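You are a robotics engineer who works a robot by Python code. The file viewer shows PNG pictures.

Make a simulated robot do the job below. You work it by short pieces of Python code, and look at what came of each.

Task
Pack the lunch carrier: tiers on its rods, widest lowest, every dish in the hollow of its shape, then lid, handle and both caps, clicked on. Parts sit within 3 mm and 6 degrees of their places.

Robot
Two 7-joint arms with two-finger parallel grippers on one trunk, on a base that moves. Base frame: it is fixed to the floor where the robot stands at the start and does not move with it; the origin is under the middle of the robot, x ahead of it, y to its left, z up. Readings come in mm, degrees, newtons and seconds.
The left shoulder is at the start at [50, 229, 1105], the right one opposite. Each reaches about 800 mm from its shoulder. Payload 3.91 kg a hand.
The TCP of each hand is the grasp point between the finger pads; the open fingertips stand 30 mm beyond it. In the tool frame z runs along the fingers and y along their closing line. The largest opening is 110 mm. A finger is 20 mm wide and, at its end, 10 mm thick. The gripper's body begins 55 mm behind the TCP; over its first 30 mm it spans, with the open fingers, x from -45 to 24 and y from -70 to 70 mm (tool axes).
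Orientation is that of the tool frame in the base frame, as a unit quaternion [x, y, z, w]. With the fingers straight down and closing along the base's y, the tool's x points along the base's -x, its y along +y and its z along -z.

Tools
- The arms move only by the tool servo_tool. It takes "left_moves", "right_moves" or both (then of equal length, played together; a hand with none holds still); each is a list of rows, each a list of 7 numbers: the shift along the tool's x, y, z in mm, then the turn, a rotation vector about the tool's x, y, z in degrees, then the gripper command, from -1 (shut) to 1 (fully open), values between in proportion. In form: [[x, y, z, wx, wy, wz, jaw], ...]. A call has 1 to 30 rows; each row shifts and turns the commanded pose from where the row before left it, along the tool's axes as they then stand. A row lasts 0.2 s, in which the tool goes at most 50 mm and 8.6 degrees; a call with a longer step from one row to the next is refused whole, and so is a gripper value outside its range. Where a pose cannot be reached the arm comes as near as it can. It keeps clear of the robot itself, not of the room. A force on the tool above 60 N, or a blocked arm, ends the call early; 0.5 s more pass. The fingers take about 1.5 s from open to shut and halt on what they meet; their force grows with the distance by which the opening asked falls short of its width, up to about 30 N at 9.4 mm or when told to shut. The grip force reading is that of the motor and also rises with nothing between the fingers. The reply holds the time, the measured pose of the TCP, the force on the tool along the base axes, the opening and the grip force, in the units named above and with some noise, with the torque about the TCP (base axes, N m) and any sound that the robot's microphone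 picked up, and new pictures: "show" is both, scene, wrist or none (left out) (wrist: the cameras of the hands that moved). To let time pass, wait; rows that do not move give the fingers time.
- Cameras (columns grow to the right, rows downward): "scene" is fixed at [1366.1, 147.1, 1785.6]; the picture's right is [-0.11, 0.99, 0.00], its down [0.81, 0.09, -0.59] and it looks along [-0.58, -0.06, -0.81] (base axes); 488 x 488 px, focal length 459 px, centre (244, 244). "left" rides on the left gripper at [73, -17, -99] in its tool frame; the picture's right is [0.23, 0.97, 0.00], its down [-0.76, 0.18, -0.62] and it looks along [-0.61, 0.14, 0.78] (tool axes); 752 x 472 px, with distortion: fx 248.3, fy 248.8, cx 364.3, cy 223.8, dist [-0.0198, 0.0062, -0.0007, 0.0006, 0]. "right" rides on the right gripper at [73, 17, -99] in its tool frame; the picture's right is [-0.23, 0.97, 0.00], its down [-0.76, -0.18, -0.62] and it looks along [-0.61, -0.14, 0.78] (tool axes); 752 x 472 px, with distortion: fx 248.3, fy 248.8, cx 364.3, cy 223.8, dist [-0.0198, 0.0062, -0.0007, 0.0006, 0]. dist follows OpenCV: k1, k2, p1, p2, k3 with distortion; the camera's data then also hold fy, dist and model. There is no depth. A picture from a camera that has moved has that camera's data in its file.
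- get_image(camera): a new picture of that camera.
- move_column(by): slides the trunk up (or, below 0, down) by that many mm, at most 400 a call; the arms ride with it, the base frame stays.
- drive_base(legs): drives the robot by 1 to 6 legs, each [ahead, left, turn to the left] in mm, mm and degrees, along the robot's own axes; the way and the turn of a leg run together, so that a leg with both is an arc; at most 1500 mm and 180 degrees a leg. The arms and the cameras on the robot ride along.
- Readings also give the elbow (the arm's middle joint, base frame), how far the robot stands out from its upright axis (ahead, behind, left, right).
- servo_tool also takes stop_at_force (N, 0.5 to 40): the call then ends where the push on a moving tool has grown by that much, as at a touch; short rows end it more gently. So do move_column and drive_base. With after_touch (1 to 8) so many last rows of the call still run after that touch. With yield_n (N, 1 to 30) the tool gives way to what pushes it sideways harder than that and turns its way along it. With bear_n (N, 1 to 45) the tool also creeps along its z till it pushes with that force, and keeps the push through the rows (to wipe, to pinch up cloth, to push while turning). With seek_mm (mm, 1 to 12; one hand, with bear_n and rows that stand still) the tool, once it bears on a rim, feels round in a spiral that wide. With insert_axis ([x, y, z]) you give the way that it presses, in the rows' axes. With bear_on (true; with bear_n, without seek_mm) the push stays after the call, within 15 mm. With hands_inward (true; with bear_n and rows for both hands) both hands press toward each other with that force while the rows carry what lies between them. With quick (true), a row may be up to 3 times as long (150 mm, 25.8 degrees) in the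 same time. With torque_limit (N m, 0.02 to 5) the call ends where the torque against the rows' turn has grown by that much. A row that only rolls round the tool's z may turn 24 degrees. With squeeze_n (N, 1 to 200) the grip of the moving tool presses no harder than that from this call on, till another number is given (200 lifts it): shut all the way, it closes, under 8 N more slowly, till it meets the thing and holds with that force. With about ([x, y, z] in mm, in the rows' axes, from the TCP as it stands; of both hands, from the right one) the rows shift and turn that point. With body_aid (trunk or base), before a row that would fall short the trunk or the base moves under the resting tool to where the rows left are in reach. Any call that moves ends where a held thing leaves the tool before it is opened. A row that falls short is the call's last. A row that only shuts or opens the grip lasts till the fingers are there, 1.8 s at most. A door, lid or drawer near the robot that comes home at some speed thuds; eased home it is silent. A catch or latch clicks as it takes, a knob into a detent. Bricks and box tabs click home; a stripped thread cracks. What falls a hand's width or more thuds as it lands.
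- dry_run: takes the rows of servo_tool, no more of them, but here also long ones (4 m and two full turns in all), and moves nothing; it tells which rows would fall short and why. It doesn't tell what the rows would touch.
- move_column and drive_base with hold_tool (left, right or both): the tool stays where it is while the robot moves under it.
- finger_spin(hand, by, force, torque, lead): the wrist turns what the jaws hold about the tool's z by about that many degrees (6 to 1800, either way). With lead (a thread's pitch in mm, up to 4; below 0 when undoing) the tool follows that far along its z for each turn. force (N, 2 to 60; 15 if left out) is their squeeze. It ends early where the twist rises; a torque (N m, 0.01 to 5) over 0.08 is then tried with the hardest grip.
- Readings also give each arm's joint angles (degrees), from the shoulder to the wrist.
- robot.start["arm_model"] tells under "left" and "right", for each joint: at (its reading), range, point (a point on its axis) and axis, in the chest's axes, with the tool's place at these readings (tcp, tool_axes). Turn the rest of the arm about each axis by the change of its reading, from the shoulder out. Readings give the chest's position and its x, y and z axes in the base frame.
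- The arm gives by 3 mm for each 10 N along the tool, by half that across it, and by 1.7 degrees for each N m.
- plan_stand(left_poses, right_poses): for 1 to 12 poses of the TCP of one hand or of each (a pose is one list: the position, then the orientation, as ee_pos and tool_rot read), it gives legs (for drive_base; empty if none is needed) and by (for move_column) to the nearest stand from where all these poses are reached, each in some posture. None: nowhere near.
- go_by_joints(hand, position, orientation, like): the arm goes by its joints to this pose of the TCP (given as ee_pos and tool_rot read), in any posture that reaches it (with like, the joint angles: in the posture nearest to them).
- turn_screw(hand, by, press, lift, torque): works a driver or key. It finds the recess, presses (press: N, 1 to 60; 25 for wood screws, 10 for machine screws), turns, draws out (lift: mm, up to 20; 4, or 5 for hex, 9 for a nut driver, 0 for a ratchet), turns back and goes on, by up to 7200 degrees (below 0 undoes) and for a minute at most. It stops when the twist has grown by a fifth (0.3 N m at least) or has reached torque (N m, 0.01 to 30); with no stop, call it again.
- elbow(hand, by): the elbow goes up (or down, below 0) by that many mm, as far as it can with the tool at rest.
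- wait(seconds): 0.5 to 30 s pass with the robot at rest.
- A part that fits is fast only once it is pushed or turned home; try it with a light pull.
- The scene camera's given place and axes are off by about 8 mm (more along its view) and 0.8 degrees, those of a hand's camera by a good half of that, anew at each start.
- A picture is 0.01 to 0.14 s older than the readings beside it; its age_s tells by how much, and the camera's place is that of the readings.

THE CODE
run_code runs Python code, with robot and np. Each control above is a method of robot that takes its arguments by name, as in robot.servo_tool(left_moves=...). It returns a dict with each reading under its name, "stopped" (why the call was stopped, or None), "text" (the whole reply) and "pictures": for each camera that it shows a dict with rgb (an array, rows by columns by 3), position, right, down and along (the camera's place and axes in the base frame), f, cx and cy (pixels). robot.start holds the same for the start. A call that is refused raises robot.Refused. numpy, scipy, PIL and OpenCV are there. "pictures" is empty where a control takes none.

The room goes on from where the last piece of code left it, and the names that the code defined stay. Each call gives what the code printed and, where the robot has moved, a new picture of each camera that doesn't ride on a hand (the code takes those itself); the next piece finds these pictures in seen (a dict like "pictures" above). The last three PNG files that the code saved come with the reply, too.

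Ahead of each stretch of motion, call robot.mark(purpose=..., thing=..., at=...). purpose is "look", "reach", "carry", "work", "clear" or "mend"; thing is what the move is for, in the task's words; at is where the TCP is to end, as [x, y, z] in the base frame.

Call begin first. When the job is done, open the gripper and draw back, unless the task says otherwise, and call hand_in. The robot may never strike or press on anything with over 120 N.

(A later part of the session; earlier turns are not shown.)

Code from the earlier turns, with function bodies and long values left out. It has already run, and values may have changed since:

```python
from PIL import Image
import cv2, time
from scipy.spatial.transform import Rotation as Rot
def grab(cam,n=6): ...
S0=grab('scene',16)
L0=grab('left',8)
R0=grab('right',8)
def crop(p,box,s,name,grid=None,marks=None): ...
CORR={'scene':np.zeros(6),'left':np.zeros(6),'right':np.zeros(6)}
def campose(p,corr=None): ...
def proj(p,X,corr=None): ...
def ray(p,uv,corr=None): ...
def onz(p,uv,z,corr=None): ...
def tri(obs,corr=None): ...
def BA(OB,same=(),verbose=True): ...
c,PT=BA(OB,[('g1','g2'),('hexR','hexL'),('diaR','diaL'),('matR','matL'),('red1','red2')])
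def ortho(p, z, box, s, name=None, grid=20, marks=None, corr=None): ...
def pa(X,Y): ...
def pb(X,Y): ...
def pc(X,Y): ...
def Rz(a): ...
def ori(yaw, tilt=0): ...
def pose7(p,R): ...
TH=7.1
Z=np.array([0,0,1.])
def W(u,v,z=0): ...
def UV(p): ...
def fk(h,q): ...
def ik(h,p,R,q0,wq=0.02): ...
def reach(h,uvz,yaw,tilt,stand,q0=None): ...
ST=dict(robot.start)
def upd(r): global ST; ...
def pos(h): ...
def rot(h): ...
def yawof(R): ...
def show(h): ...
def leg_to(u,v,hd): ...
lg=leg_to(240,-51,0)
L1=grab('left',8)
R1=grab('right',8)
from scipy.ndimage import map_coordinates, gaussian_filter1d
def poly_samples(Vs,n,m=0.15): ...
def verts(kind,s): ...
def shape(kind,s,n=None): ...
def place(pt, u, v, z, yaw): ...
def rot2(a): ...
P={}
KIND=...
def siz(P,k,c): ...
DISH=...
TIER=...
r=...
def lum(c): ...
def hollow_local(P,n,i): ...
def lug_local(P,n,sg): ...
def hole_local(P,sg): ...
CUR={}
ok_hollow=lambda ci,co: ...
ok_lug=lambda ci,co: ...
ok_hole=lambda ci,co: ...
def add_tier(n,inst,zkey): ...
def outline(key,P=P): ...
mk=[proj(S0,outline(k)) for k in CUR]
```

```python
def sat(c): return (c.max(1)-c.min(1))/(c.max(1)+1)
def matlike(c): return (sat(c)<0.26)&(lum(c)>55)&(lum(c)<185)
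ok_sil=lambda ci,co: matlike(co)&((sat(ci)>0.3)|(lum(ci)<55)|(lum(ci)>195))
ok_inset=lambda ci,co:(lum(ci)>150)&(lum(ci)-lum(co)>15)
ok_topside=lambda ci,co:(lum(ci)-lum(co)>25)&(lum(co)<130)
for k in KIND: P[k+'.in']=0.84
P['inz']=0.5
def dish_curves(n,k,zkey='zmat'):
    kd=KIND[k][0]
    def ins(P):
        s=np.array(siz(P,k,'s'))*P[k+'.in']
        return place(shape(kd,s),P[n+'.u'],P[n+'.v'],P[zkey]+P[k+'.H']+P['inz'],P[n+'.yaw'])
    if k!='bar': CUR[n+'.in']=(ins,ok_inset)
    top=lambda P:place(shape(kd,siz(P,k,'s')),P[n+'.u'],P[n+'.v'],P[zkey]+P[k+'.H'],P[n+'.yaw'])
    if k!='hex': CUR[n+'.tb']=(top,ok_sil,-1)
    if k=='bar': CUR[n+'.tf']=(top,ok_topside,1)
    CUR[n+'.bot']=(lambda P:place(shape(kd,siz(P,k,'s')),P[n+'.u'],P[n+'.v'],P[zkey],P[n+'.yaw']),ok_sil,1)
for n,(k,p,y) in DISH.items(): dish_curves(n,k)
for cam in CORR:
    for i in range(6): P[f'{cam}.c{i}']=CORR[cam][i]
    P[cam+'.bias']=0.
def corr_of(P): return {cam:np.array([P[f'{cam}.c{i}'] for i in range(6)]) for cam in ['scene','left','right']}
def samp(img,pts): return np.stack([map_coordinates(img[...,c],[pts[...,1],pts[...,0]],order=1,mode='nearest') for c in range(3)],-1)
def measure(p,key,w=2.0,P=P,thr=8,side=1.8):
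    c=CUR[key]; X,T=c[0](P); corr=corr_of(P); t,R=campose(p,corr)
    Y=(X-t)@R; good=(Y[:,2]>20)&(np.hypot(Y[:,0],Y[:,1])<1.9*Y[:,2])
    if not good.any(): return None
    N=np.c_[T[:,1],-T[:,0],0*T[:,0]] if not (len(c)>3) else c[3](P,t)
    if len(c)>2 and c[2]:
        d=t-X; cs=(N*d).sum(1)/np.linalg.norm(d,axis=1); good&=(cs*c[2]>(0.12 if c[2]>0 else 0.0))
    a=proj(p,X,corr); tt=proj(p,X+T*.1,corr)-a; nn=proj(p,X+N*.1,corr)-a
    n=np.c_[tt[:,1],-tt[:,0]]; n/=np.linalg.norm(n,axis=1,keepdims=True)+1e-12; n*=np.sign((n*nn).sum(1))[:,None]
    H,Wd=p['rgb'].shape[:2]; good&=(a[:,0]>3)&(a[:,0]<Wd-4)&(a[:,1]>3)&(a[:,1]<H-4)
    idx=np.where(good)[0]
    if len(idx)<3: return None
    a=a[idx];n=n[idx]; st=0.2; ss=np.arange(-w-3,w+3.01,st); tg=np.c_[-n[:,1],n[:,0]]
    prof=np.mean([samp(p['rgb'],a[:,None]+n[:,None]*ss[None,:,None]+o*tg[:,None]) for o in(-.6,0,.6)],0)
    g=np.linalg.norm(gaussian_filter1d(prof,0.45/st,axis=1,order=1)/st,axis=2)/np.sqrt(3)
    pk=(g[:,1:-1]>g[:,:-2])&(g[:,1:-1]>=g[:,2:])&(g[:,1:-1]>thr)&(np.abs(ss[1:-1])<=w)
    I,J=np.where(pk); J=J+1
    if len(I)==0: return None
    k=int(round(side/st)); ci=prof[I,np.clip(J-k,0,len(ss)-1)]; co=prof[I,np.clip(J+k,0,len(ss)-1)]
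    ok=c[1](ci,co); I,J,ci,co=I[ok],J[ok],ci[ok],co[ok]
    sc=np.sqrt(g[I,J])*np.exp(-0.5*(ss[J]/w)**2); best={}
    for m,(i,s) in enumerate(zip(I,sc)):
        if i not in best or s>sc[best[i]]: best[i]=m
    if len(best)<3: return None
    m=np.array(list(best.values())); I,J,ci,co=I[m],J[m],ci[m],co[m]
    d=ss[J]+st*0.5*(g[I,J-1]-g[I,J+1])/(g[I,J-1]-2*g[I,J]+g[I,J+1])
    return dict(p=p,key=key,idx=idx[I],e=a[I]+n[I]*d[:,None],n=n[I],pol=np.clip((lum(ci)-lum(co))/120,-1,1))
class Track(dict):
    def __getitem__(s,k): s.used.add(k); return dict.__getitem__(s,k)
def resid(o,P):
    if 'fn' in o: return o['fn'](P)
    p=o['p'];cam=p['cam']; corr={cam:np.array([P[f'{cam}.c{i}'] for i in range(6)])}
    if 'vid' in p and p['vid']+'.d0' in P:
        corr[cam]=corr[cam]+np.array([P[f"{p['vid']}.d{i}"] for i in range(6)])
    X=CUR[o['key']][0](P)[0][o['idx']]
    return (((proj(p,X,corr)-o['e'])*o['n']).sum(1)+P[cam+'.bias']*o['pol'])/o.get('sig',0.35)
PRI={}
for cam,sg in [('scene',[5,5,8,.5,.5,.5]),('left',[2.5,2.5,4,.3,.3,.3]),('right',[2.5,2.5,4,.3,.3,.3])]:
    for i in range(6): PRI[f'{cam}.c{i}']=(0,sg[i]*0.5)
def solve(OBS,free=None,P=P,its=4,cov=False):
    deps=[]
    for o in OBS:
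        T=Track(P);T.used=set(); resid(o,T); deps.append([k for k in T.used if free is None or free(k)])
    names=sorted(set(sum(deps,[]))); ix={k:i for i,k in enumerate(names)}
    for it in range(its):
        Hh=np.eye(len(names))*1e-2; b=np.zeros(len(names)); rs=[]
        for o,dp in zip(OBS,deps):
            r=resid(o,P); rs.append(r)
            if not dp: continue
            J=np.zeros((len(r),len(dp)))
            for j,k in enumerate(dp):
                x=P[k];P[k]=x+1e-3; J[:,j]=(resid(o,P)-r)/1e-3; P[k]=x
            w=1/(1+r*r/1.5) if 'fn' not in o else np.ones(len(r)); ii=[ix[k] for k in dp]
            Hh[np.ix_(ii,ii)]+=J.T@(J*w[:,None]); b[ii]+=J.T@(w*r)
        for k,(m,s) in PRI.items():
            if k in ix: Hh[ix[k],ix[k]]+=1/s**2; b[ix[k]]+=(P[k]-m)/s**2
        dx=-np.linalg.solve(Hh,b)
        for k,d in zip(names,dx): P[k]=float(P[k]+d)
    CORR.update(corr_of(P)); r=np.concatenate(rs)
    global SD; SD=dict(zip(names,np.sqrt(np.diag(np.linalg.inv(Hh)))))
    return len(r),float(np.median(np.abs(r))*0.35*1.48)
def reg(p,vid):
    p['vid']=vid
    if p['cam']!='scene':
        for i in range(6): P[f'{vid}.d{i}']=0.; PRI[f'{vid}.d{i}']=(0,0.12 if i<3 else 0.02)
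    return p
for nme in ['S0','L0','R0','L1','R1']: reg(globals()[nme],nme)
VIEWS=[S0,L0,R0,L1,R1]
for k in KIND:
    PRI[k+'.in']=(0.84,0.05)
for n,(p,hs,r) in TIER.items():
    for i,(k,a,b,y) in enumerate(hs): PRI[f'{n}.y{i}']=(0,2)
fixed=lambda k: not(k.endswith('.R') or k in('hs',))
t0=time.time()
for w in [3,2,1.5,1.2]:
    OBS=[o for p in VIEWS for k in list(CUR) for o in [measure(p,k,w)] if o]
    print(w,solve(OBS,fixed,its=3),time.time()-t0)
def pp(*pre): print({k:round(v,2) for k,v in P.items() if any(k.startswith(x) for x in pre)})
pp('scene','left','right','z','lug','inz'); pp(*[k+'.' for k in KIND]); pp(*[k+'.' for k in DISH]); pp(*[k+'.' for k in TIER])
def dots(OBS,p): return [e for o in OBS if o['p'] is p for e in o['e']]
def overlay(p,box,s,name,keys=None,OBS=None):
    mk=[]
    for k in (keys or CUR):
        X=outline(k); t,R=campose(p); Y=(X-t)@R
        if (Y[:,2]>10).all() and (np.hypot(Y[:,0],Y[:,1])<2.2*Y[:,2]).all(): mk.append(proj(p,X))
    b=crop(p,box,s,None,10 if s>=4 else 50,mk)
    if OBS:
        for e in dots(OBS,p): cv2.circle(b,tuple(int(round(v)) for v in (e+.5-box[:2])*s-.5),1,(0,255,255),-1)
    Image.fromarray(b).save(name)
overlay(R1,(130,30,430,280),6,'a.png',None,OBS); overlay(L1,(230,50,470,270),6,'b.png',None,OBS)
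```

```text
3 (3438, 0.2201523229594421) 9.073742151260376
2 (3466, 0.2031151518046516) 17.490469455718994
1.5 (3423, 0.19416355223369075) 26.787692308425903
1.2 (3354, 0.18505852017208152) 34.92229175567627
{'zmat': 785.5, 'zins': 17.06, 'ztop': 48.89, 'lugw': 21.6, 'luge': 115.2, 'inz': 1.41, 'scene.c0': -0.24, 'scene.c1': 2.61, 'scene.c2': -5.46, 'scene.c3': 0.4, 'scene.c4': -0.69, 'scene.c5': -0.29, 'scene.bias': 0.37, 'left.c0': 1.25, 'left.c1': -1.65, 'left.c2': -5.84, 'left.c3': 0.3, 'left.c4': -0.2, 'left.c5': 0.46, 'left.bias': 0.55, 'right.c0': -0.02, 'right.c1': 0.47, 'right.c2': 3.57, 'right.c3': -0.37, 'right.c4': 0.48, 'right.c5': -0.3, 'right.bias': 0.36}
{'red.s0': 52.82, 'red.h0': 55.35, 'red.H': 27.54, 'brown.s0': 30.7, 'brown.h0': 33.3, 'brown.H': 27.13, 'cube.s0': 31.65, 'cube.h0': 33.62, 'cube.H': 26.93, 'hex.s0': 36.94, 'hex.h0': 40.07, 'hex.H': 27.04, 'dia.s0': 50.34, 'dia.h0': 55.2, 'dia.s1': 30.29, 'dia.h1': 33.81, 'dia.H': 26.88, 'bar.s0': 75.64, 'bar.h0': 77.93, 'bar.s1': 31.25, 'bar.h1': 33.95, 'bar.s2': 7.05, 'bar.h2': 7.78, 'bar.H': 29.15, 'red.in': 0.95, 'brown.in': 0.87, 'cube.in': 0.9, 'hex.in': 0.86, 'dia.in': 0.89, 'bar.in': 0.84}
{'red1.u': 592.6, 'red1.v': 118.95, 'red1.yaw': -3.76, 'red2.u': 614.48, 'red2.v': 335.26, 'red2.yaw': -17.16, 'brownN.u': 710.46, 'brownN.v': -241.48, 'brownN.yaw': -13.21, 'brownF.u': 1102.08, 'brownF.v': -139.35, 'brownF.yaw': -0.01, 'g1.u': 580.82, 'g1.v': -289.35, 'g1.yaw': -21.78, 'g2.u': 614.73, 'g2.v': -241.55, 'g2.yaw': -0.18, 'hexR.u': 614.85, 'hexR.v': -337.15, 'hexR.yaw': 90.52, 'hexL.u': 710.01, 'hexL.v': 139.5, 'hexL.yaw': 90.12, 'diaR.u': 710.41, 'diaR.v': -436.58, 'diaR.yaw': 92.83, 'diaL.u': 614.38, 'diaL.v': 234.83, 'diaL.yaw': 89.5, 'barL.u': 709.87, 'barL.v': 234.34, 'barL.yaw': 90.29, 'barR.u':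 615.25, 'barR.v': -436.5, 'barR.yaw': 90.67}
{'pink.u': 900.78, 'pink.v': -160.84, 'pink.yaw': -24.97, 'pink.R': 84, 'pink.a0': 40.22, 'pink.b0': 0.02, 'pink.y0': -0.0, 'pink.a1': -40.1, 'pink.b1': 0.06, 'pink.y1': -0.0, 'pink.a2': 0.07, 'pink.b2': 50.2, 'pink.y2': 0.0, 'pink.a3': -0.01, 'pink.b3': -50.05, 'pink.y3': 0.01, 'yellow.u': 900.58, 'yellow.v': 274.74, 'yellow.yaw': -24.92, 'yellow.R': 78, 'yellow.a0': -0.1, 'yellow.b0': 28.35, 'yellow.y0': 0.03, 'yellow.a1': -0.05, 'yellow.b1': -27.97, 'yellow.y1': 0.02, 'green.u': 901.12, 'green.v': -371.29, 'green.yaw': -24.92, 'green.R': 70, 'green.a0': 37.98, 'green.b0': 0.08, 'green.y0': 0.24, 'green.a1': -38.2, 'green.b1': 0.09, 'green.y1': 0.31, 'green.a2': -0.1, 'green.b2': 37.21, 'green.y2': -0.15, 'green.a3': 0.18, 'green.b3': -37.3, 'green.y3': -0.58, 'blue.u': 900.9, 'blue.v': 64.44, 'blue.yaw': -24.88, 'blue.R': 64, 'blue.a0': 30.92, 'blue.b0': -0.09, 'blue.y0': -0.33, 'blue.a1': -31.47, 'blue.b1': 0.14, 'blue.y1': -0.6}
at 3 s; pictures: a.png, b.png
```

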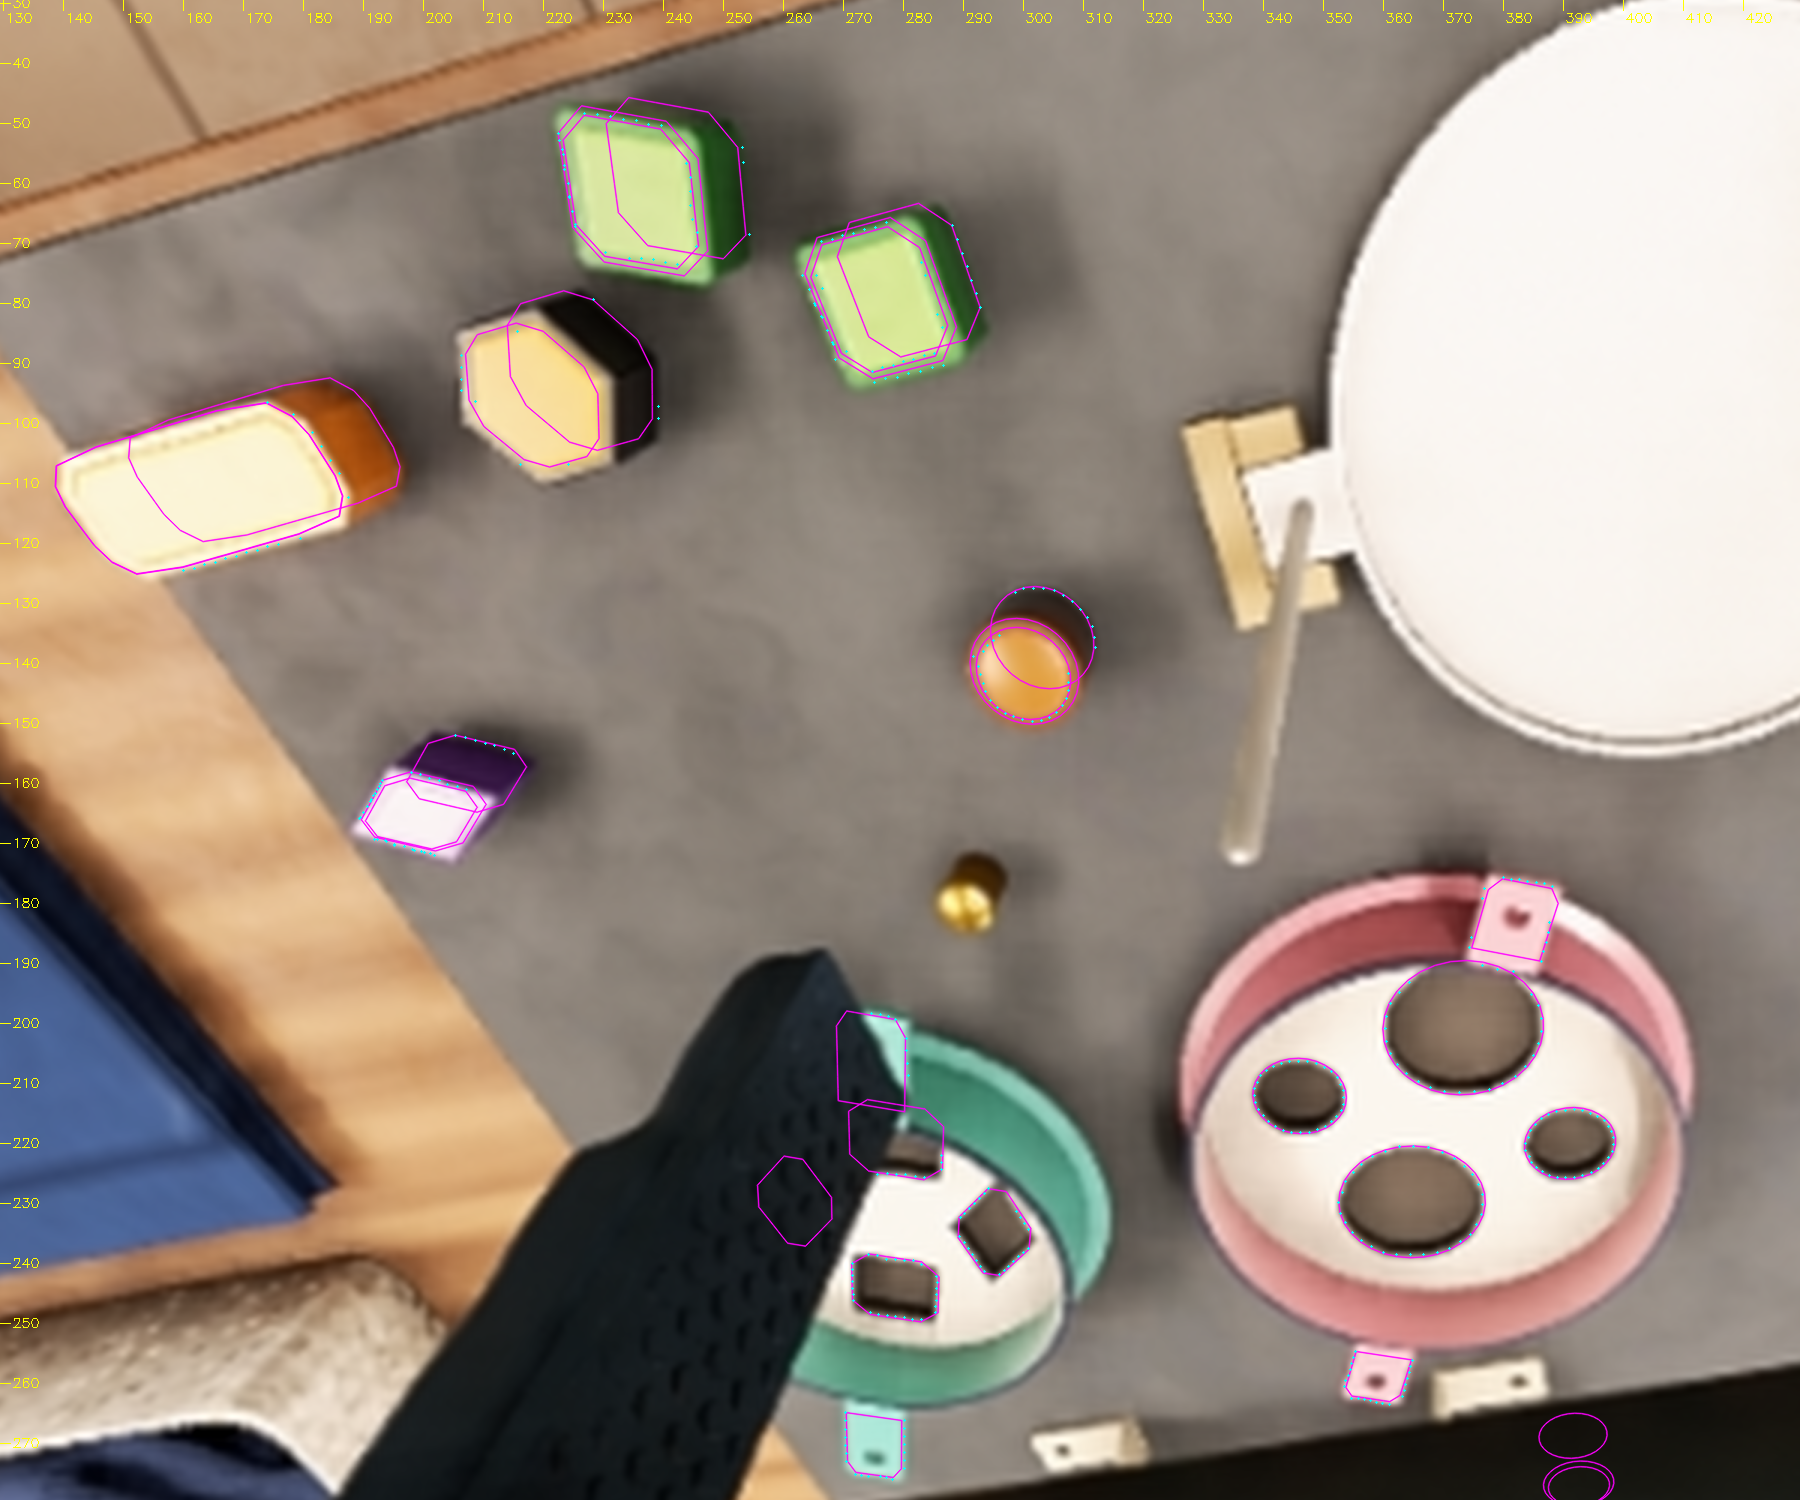

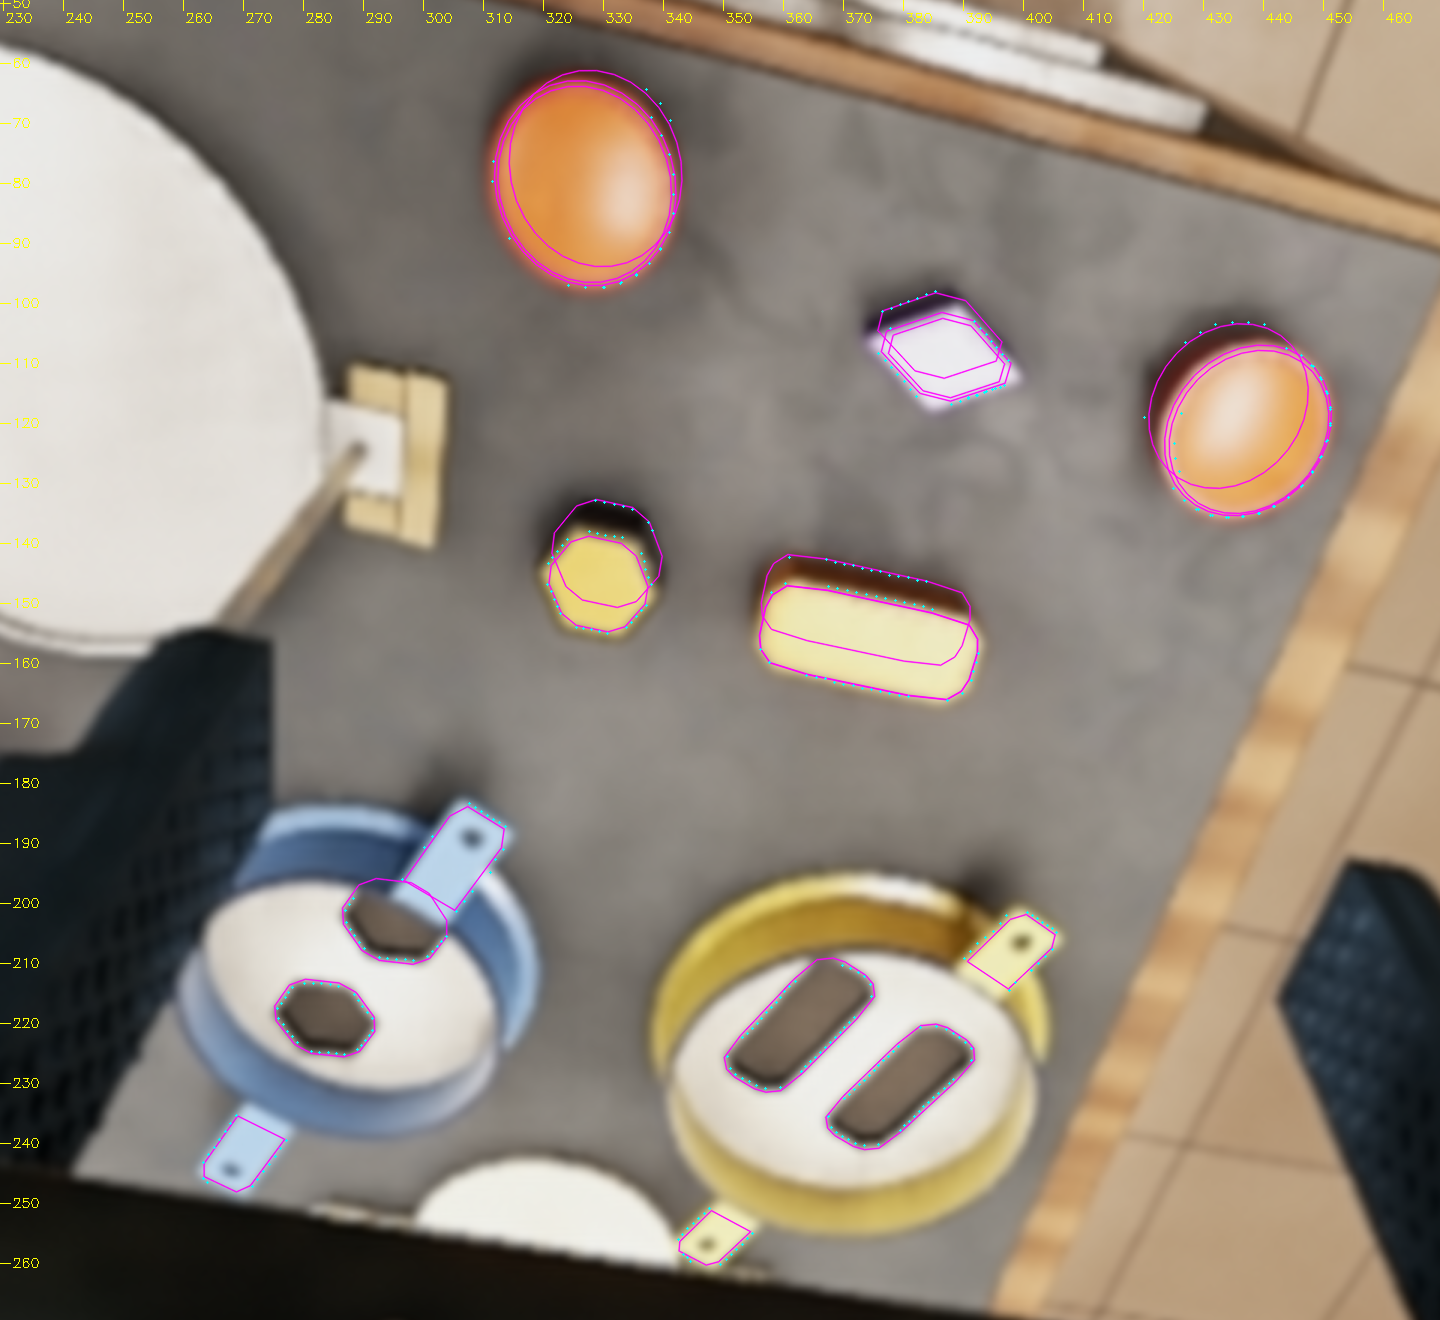

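```python
P.update({'car.u':692.,'car.v':-51.,'car.yaw':90.,'car.R':90.,'car.z':795.,'rod.d':6.,'rod1.u':692.,'rod1.v':53.,'rod-1.u':692.,'rod-1.v':-155.})
CUR['car.rim']=(lambda P:place(shape('circ',[2*P['car.R']],64),P['car.u'],P['car.v'],P['car.z'],0),lambda ci,co:(lum(ci)>185)&(lum(co)<165)&(lum(co)>50))
ok_any=lambda ci,co:np.ones(len(ci),bool)
def rod_curve(sg,p,z0=820,z1=990):
    key=f"rod{sg}.{p['vid']}"; t=campose(p)[0]
    d=W(P[f'rod{sg}.u'],P[f'rod{sg}.v'])-t; n=np.array([-d[1],d[0],0]); n/=np.linalg.norm(n)
    zs=np.linspace(z0,z1,24); N=np.r_[np.repeat([n],24,0),np.repeat([-n],24,0)]; ZZ=np.r_[zs,zs][:,None]*Z
    CUR[key]=(lambda P:(W(P[f'rod{sg}.u'],P[f'rod{sg}.v'])+ZZ+N*P['rod.d']/2,np.repeat([Z],48,0)),lambda ci,co:(lum(ci)>lum(co))&matlike(co),0,lambda P,t:N)
    return key
for n in TIER:
    P[n+'.Ri']=P[n+'.R']-3.; P[n+'.Rf']=P[n+'.R']+6.
P['pink.Rf']=89.;P['yellow.Rf']=83.;P['green.Rf']=79.;P['blue.Rf']=70.
P['blue.Ri']=60.;P['green.Ri']=67.;P['yellow.Ri']=75.
P['zfl']=3.
def add_wall(n,inst,zkey):
    CUR[inst+'.ins']=(lambda P:place(shape('circ',[2*P[n+'.Ri']],64),P[inst+'.u'],P[inst+'.v'],P[zkey]+P['zins'],0),lambda ci,co:(lum(ci)>140)&(sat(ci)<0.25)&(sat(co)>0.2)&(lum(co)>70),-1)
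    CUR[inst+'.rim']=(lambda P:place(shape('circ',[2*P[n+'.Ri']],64),P[inst+'.u'],P[inst+'.v'],P[zkey]+P['zrim'],0),lambda ci,co:(lum(ci)>170)&(sat(ci)<0.25)&(lum(co)<160),1)
P['zrim']=49.
for n in TIER: add_wall(n,n,'zmat')
base_keys=[k for k in CUR if not k.startswith('rod')]
RK={p['vid']:[rod_curve(sg,p) for sg in (1,-1)] for p in VIEWS}
PRI['inz']=(0.8,0.3)
for k in KIND: PRI[k+'.in']=(0.86,0.002)
for k in KIND: P[k+'.in']=0.86
for w in [2.5,1.5,1.2]:
    OBS=[o for p in VIEWS for k in base_keys+RK[p['vid']] for o in [measure(p,k,w,thr=5 if k.startswith('rod') else 8)] if o]
    print(w,solve(OBS,fixed,its=3))
pp('scene','left','right','z','lug','inz','car','rod'); pp(*[k+'.' for k in KIND]); pp(*[k+'.'+s for k in TIER for s in ['R','u','v','yaw']])
print({k:round(v,2) for k,v in SD.items() if k[:4] in('scen','left','righ','zmat','rod1','rod-')})
def tipmarks(p): return [proj(p,W(P[f'rod{sg}.u'],P[f'rod{sg}.v'],z)) for sg in (1,-1) for z in (995,1000,1005,1010)]
a=np.hstack([crop(R1,(322,155,352,185),14,None,10,tipmarks(R1)),crop(R1,(533,110,563,140),14,None,10,tipmarks(R1)),crop(L1,(72,122,102,152),14,None,10,tipmarks(L1))])
b=np.hstack([crop(S0,(171,195,201,225),14,None,10,tipmarks(S0)),crop(S0,(262,195,292,225),14,None,10,tipmarks(S0)),crop(R1,(276,162,306,192),14,None,10)])
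Image.fromarray(np.vstack([a,b])).save('a.png')
overlay(R1,(310,20,570,270),6,'b.png',[k for k in base_keys if k[:4] in('pink','car.')],OBS)
```

```text
2.5 (4335, 0.2184756673653977)
1.5 (4074, 0.19481349907185375)
1.2 (3960, 0.18644341952588545)
{'zmat': 786.62, 'zins': 17.22, 'ztop': 48.82, 'lugw': 21.35, 'luge': 114.7, 'rodd': 6.0, 'inz': 1.74, 'scene.c0': 1.03, 'scene.c1': 0.23, 'scene.c2': -2.48, 'scene.c3': 0.3, 'scene.c4': -0.76, 'scene.c5': -0.23, 'scene.bias': 0.43, 'left.c0': 0.27, 'left.c1': -1.3, 'left.c2': -5.09, 'left.c3': 0.28, 'left.c4': -0.21, 'left.c5': 0.51, 'left.bias': 0.57, 'right.c0': 0.57, 'right.c1': 0.37, 'right.c2': 3.78, 'right.c3': -0.42, 'right.c4': 0.43, 'right.c5': -0.25, 'right.bias': 0.41, 'car.u': 693.4, 'car.v': -50.67, 'car.yaw': 90.0, 'car.R': 90.0, 'car.z': 798.49, 'rod.d': 6.35, 'rod1.u': 690.77, 'rod1.v': 52.94, 'rod-1.u': 690.43, 'rod-1.v': -154.61, 'zfl': 3.0, 'zrim': 48.29}
{'red.s0': 53.85, 'red.h0': 55.4, 'red.H': 27.57, 'brown.s0': 31.24, 'brown.h0': 33.43, 'brown.H': 26.37, 'cube.s0': 32.4, 'cube.h0': 33.75, 'cube.H': 25.92, 'hex.s0': 36.87, 'hex.h0': 40.15, 'hex.H': 26.44, 'dia.s0': 50.71, 'dia.h0': 55.51, 'dia.s1': 30.87, 'dia.h1': 33.98, 'dia.H': 26.1, 'bar.s0': 75.28, 'bar.h0': 77.88, 'bar.s1': 31.13, 'bar.h1': 34.05, 'bar.s2': 7.07, 'bar.h2': 7.85, 'bar.H': 28.81, 'red.in': 0.87, 'brown.in': 0.86, 'cube.in': 0.86, 'hex.in': 0.86, 'dia.in': 0.86, 'bar.in': 0.86}
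{'pink.u': 900.29, 'pink.v': -160.73, 'pink.yaw': -25.01, 'pink.R': 84, 'yellow.u': 900.43, 'yellow.v': 273.53, 'yellow.yaw': -24.92, 'yellow.R': 78, 'green.u': 900.35, 'green.v': -370.66, 'green.yaw': -24.98, 'green.R': 70, 'blue.u': 900.51, 'blue.v': 63.89, 'blue.yaw': -24.91, 'blue.R': 64, 'pink.Ri': 82.23, 'pink.Rf': 89.0, 'yellow.Ri': 75.24, 'yellow.Rf': 83.0, 'green.Ri': 68.3, 'green.Rf': 79.0, 'blue.Ri': 61.33, 'blue.Rf': 70.0}
{'left.bias': np.float64(0.03), 'left.c0': np.float64(0.77), 'left.c1': np.float64(0.81), 'left.c2': np.float64(1.11), 'left.c3': np.float64(0.03), 'left.c4': np.float64(0.04), 'left.c5': np.float64(0.04), 'right.bias': np.float64(0.03), 'right.c0': np.float64(0.81), 'right.c1': np.float64(0.85), 'right.c2': np.float64(1.15), 'right.c3': np.float64(0.03), 'right.c4': np.float64(0.04), 'right.c5': np.float64(0.04), 'rod-1.u': np.float64(0.97), 'rod-1.v': np.float64(0.84), 'rod1.u': np.float64(0.89), 'rod1.v': np.float64(0.77), 'scene.bias': np.float64(0.02), 'scene.c0': np.float64(1.14), 'scene.c1': np.float64(1.3), 'scene.c2': np.float64(1.2), 'scene.c3': np.float64(0.04), 'scene.c4': np.float64(0.04), 'scene.c5': np.float64(0.04), 'zmat': np.float64(1.15)}
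at 3 s; pictures: a.png, b.png
```

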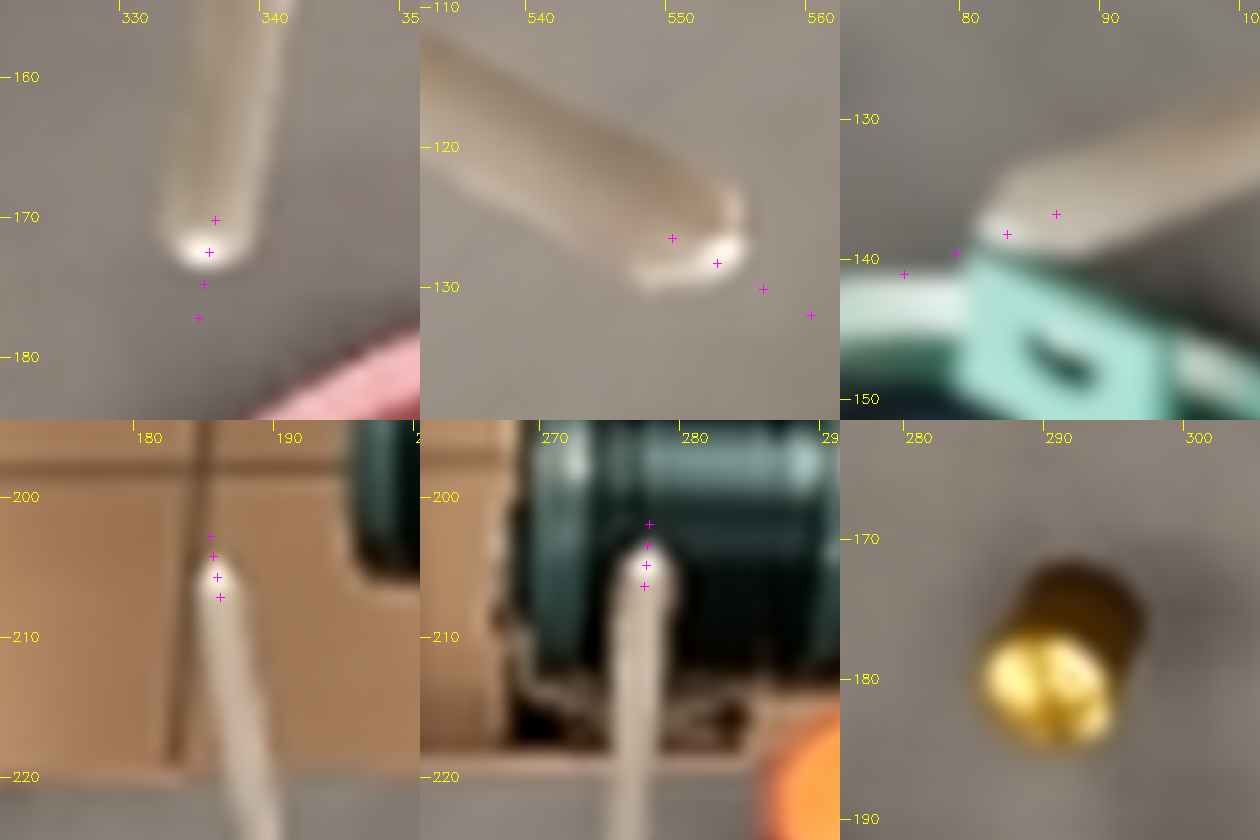

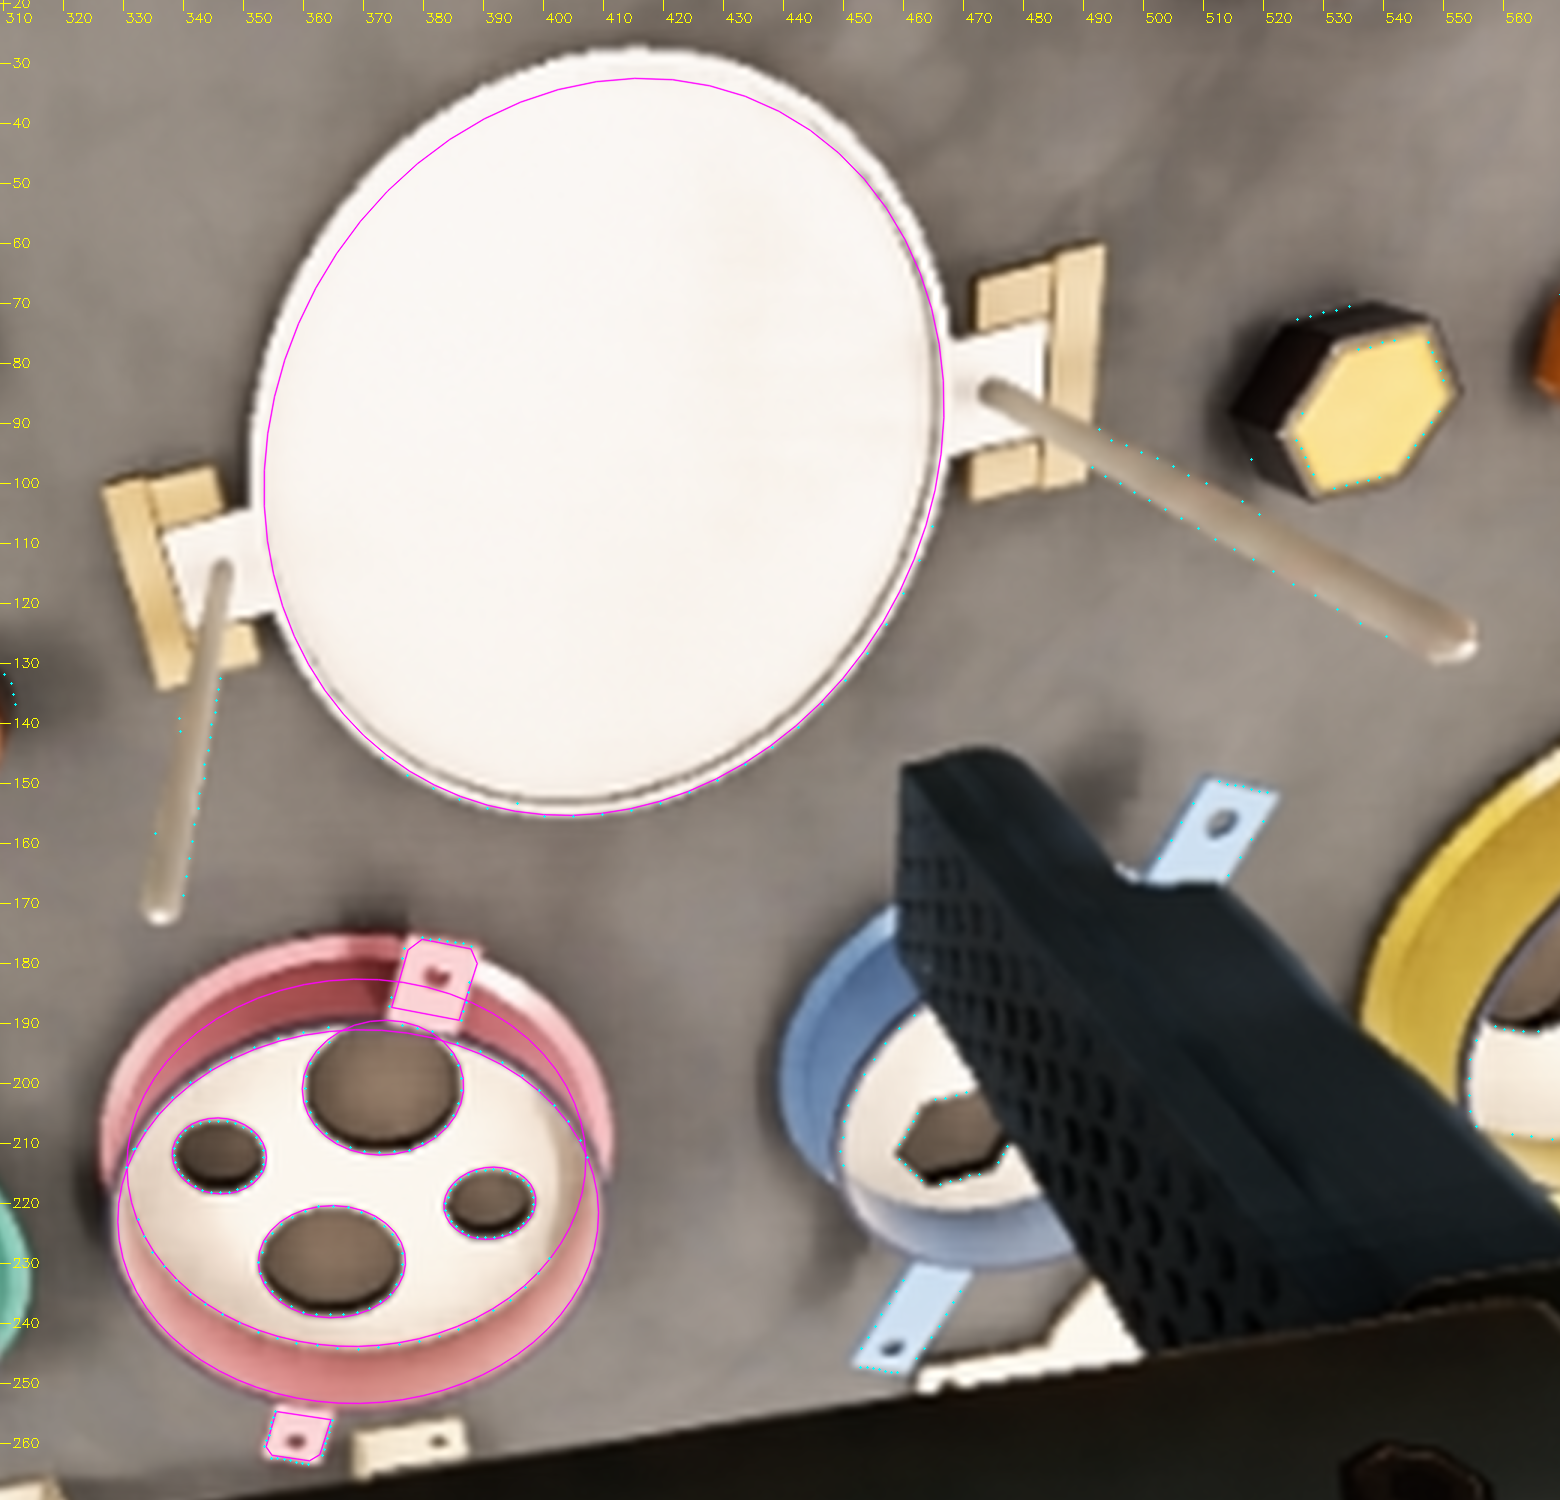

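```python
P.update({'car.R':94.,'car.u':690.6})
for w in [3,1.5]:
    o=[o for p in VIEWS for o in [measure(p,'car.rim',w)] if o]; solve(o,lambda k:k.startswith('car.'))
pp('car')
for nm,p,q,ee in [('R0',R0,[0,1,0,0],robot.start['right_ee_pos']),('L0',L0,[-.001,1,0,.001],robot.start['left_ee_pos']),('R1',R1,ST['right_tool_rot'],ST['right_ee_pos']),('L1',L1,ST['left_tool_rot'],ST['left_ee_pos'])]:
    R=Rot.from_quat(q).as_matrix(); print(nm,R.T@(p['position']-ee),(R.T@np.array([p['right'],p['down'],p['along']]).T).T.round(4).tolist())
ps=[robot.get_image(camera='right')['pictures']['right'] for i in range(6)]
print([ (p['position'].tolist(),p['along'].tolist()) for p in ps])
def camT(h):
    sg=1 if h=='right' else -1
    al=np.array([-73,-17*sg,94.1]);al/=np.linalg.norm(al); rt=np.array([-17*sg,73,0.]);rt/=np.linalg.norm(rt)
    return np.array([73,17*sg,-99.]),np.array([rt,np.cross(al,rt),al]).T
print(camT('right')[1].T.round(4).tolist())
def toolpose(p):
    t,Rc=camT(p['cam']); R=np.array([p['right'],p['down'],p['along']]).T; u,_,vt=np.linalg.svd(R); R=u@vt@Rc.T
    return p['position']-R@t,R
JAW={'left':1.,'right':1.}
def jw(w): return float(np.clip(w/55-1,-1,1))
def plan(h,wps,p0=None,R0_=None,vmax=42,wmax=7.5,blend=45,vend=None,ramp=2.0,j0=None):
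    # wps: (pos, R or None, opening or None[, speed cap mm/row of the leg])
    p0=pos(h) if p0 is None else p0; R0_=rot(h) if R0_ is None else R0_
    Ps=[p0];Rs=[R0_];Js=[JAW[h] if j0 is None else j0];Vs=[]
    for w in wps:
        Ps.append(np.array(w[0],float)); Rs.append(Rs[-1] if w[1] is None else w[1]); Js.append(Js[-1] if len(w)<3 or w[2] is None else jw(w[2])); Vs.append(w[3] if len(w)>3 else vmax)
    n=len(wps); K=200; s=np.linspace(0,n,n*K+1); seg=np.minimum(s.astype(int),n-1); f=s-seg
    Ps=np.array(Ps); L=np.linalg.norm(np.diff(Ps,axis=0),axis=1)+1e-9
    X=Ps[seg]+(Ps[seg+1]-Ps[seg])*f[:,None]
    for i in range(1,n):
        bl=blend[i-1] if hasattr(blend,'__len__') else blend
        b=min(bl,L[i-1]*.5,L[i]*.5)
        if b<1: continue
        sa,sb=i-b/L[i-1],i+b/L[i]; m=(s>=sa)&(s<=sb); t=np.where(s[m]<i,(s[m]-sa)/(i-sa)*.5,.5+(s[m]-i)/(sb-i)*.5)[:,None]
        A=Ps[i]+(Ps[i-1]-Ps[i])*b/L[i-1];B=Ps[i]+(Ps[i+1]-Ps[i])*b/L[i]
        X[m]=(1-t)**2*A+2*t*(1-t)*Ps[i]+t*t*B
    rv=np.array([Rot.from_matrix(Rs[i].T@Rs[i+1]).as_rotvec() for i in range(n)])
    ds=np.linalg.norm(np.diff(X,axis=0),axis=1); da=np.degrees(np.linalg.norm(rv,axis=1))[seg[:-1]]/K
    dt=np.maximum(np.maximum(ds/np.array(Vs)[seg[:-1]],da/wmax),1e-6); T=np.r_[0,np.cumsum(dt)]
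    Tt=T[-1]; rp=min(ramp,Tt); N=max(int(np.ceil(Tt+rp)),1); tt=np.linspace(0,Tt+rp,N+1); E=Tt+rp
    tau=np.where(tt<rp,tt**2/(2*rp),np.where(tt>E-rp,Tt-(E-tt)**2/(2*rp),tt-rp/2)) if rp>0 else tt
    ss=np.interp(tau,T,s); ss[-1]=n; rows=[]; pp_,RR=p0,R0_; traj=[]
    for x in ss[1:]:
        i=min(int(x),n-1); p=np.array([np.interp(x,s,X[:,k]) for k in range(3)]); R=Rs[i]@Rot.from_rotvec(rv[i]*(x-i)).as_matrix()
        j=Js[i+1]
        rows.append([*map(float,RR.T@(p-pp_)),*map(float,np.degrees(Rot.from_matrix(RR.T@R).as_rotvec())),float(j)]); pp_,RR=p,R; traj.append((p,R))
    return rows,traj
def dry(h,rows):
    if len(rows)>30: return 'too long %d'%len(rows)
    return robot.dry_run(**{h+'_moves':rows})['text']
def run(h,rows,**kw):
    for i in range(0,len(rows),30):
        r=upd(robot.servo_tool(**{h+'_moves':rows[i:i+30]},**kw)); JAW[h]=rows[i:i+30][-1][6]
        extra=[l for l in r['text'].split('\n') if not any(l.startswith(x) for x in ('t:','left_','right_','trunk tr','robot x','stands','chest'))]
        if extra: print(extra)
        if r['stopped']: break
    show(h); return r
def O(yaw,tilt=0): return ori(TH+yaw,tilt)
def pol(r,a): return np.array([r*np.cos(np.radians(a)),r*np.sin(np.radians(a))])
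g=np.array([P['pink.u'],P['pink.v']])+pol(P['pink.Ri']+1.3,-115); print(g)
rows,tr=plan('right',[(W(820,-222,1085),O(-20),36),(W(*g,970),O(-25),36),(W(*g,905),None,36)])
print(len(rows),dry('right',rows+[[0,0,66,0,0,0,0]]))
```

```text
{'car.u': 690.77, 'car.v': -51.07, 'car.yaw': 90.0, 'car.R': 92.71, 'car.z': 797.07}
R0 [ 73.3  18.4 -97.4] [[-0.227, 0.9739, 0.0009], [-0.7628, -0.1772, -0.6219], [-0.6056, -0.1418, 0.783]]
L0 [ 73.94 -17.25 -99.85] [[0.2262, 0.9741, -0.0021], [-0.7625, 0.1758, -0.6227], [-0.6062, 0.1425, 0.7825]]
R1 [ 74.49  18.31 -96.8 ] [[-0.2274, 0.9738, -0.0008], [-0.7611, -0.1782, -0.6236], [-0.6074, -0.1411, 0.7817]]
L1 [ 73.6  -17.58 -98.1 ] [[0.2289, 0.9735, -0.0002], [-0.7605, 0.1787, -0.6244], [-0.6077, 0.1431, 0.7811]]
[([585.2, -30.1, 1232.7], [0.6203, -0.0636, -0.7817]), ([585.2, -30.1, 1232.7], [0.6203, -0.0636, -0.7817]), ([585.2, -30.1, 1232.7], [0.6203, -0.0636, -0.7817]), ([585.2, -30.1, 1232.7], [0.6203, -0.0636, -0.7817]), ([585.2, -30.1, 1232.7], [0.6203, -0.0636, -0.7817]), ([585.2, -30.1, 1232.7], [0.6203, -0.0636, -0.7817])]
[[-0.2268, 0.9739, 0.0], [-0.7618, -0.1774, -0.623], [-0.6068, -0.1413, 0.7822]]
[ 864.99 -236.44]
12 every row is in reach
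at 3 s; pictures: scene
```

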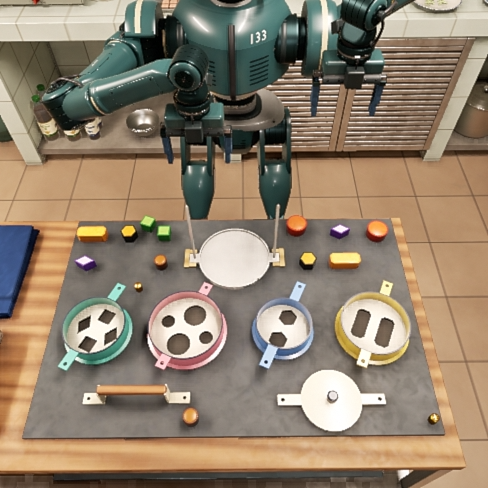

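```python
LOG=[]
def snap(cam,name,n=6):
    p=grab(cam,n); p['vid']=name; globals()[name]=p
    if cam!='scene':
        for i in range(6): P[f'{name}.d{i}']=0.; PRI[f'{name}.d{i}']=(0,0.3 if i<3 else 0.05)
        p['ee']=pos(cam);p['eR']=rot(cam); p['w']=ST[cam+'_grip_width']
        R=rot(cam); off=R.T@(p['position']-pos(cam)); tp,tR=toolpose(p)
        dr=np.degrees(Rot.from_matrix(R.T@tR).as_rotvec()); LOG.append((cam,off,dr)); print(name,'cam off',off,dr)
    return p
robot.mark(purpose='reach',thing='widest (pink) tier',at=W(*g,839).tolist())
r=run('right',rows)
print(r['text'])
snap('right','R2'); snap('left','L2')
overlay(R2,(0,0,752,320),2.5,'a.png',[k for k in base_keys])
```

```text
["right joints allow a turn about the tool's z of: [300.0, -40.0]"]
right uv [ 864.1 -236.4] z 905.5 yaw -24.93 zaxis [0.002, -0.0, -1.0] F [0.4, -1.2, -1.0] M [0.02, 0.02, -0.03] w 35.4 0.0 q [82.6, 17.7, -90.4, 44.6, -93.1, 83.0, -128.0] elb [ 586. -354.] 1131.4 stop None t 6.2
t: 6.2
left_ee_pos: [559.3, 253.2, 1205.6]
left_tool_rot: [-0.063, 0.998, 0.0, 0.001]
left_ft_force: [0.1, -0.6, -0.1]
left_moment: [-0.01, -0.06, -0.03]
left_grip_width: 110.0
left_gripper_force: 0.0
left_joint angles: [-19.0, 133.2, 47.1, 112.6, 134.9, -90.8, 48.1]
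left_elbow: [325.5, 436.4, 1377.6]
right_ee_pos: [886.7, -127.8, 905.5]
right_tool_rot: [0.155, 0.988, 0.0, 0.001]
right_ft_force: [0.4, -1.2, -1.0]
right_moment: [0.02, 0.02, -0.03]
right_grip_width: 35.4
right_gripper_force: 0.0
right_joint angles: [82.6, 17.7, -90.4, 44.6, -93.1, 83.0, -128.0]
right_elbow: [624.9, -278.9, 1131.4]
right joints allow a turn about the tool's z of: [300.0, -40.0]
trunk travel left (down, up): [-390.0, 113.0]
robot x, y, heading: [247.4, -25.0, 7.2]
stands out: [671.0, 295.0, 518.0, 364.0]
chest position: [243.6, -21.3, 1171.6]
chest axes: [[0.9921, 0.1251, 0.0], [-0.1251, 0.9921, 0.0], [0.0, 0.0, 1.0]]
R2 cam off [ 72.53  16.13 -97.54] [-0.    0.05 -0.06]
L2 cam off [ 73.4  -17.6  -98.14] [-0.03  0.   -0.13]
at 6 s; pictures: scene, a.png
```

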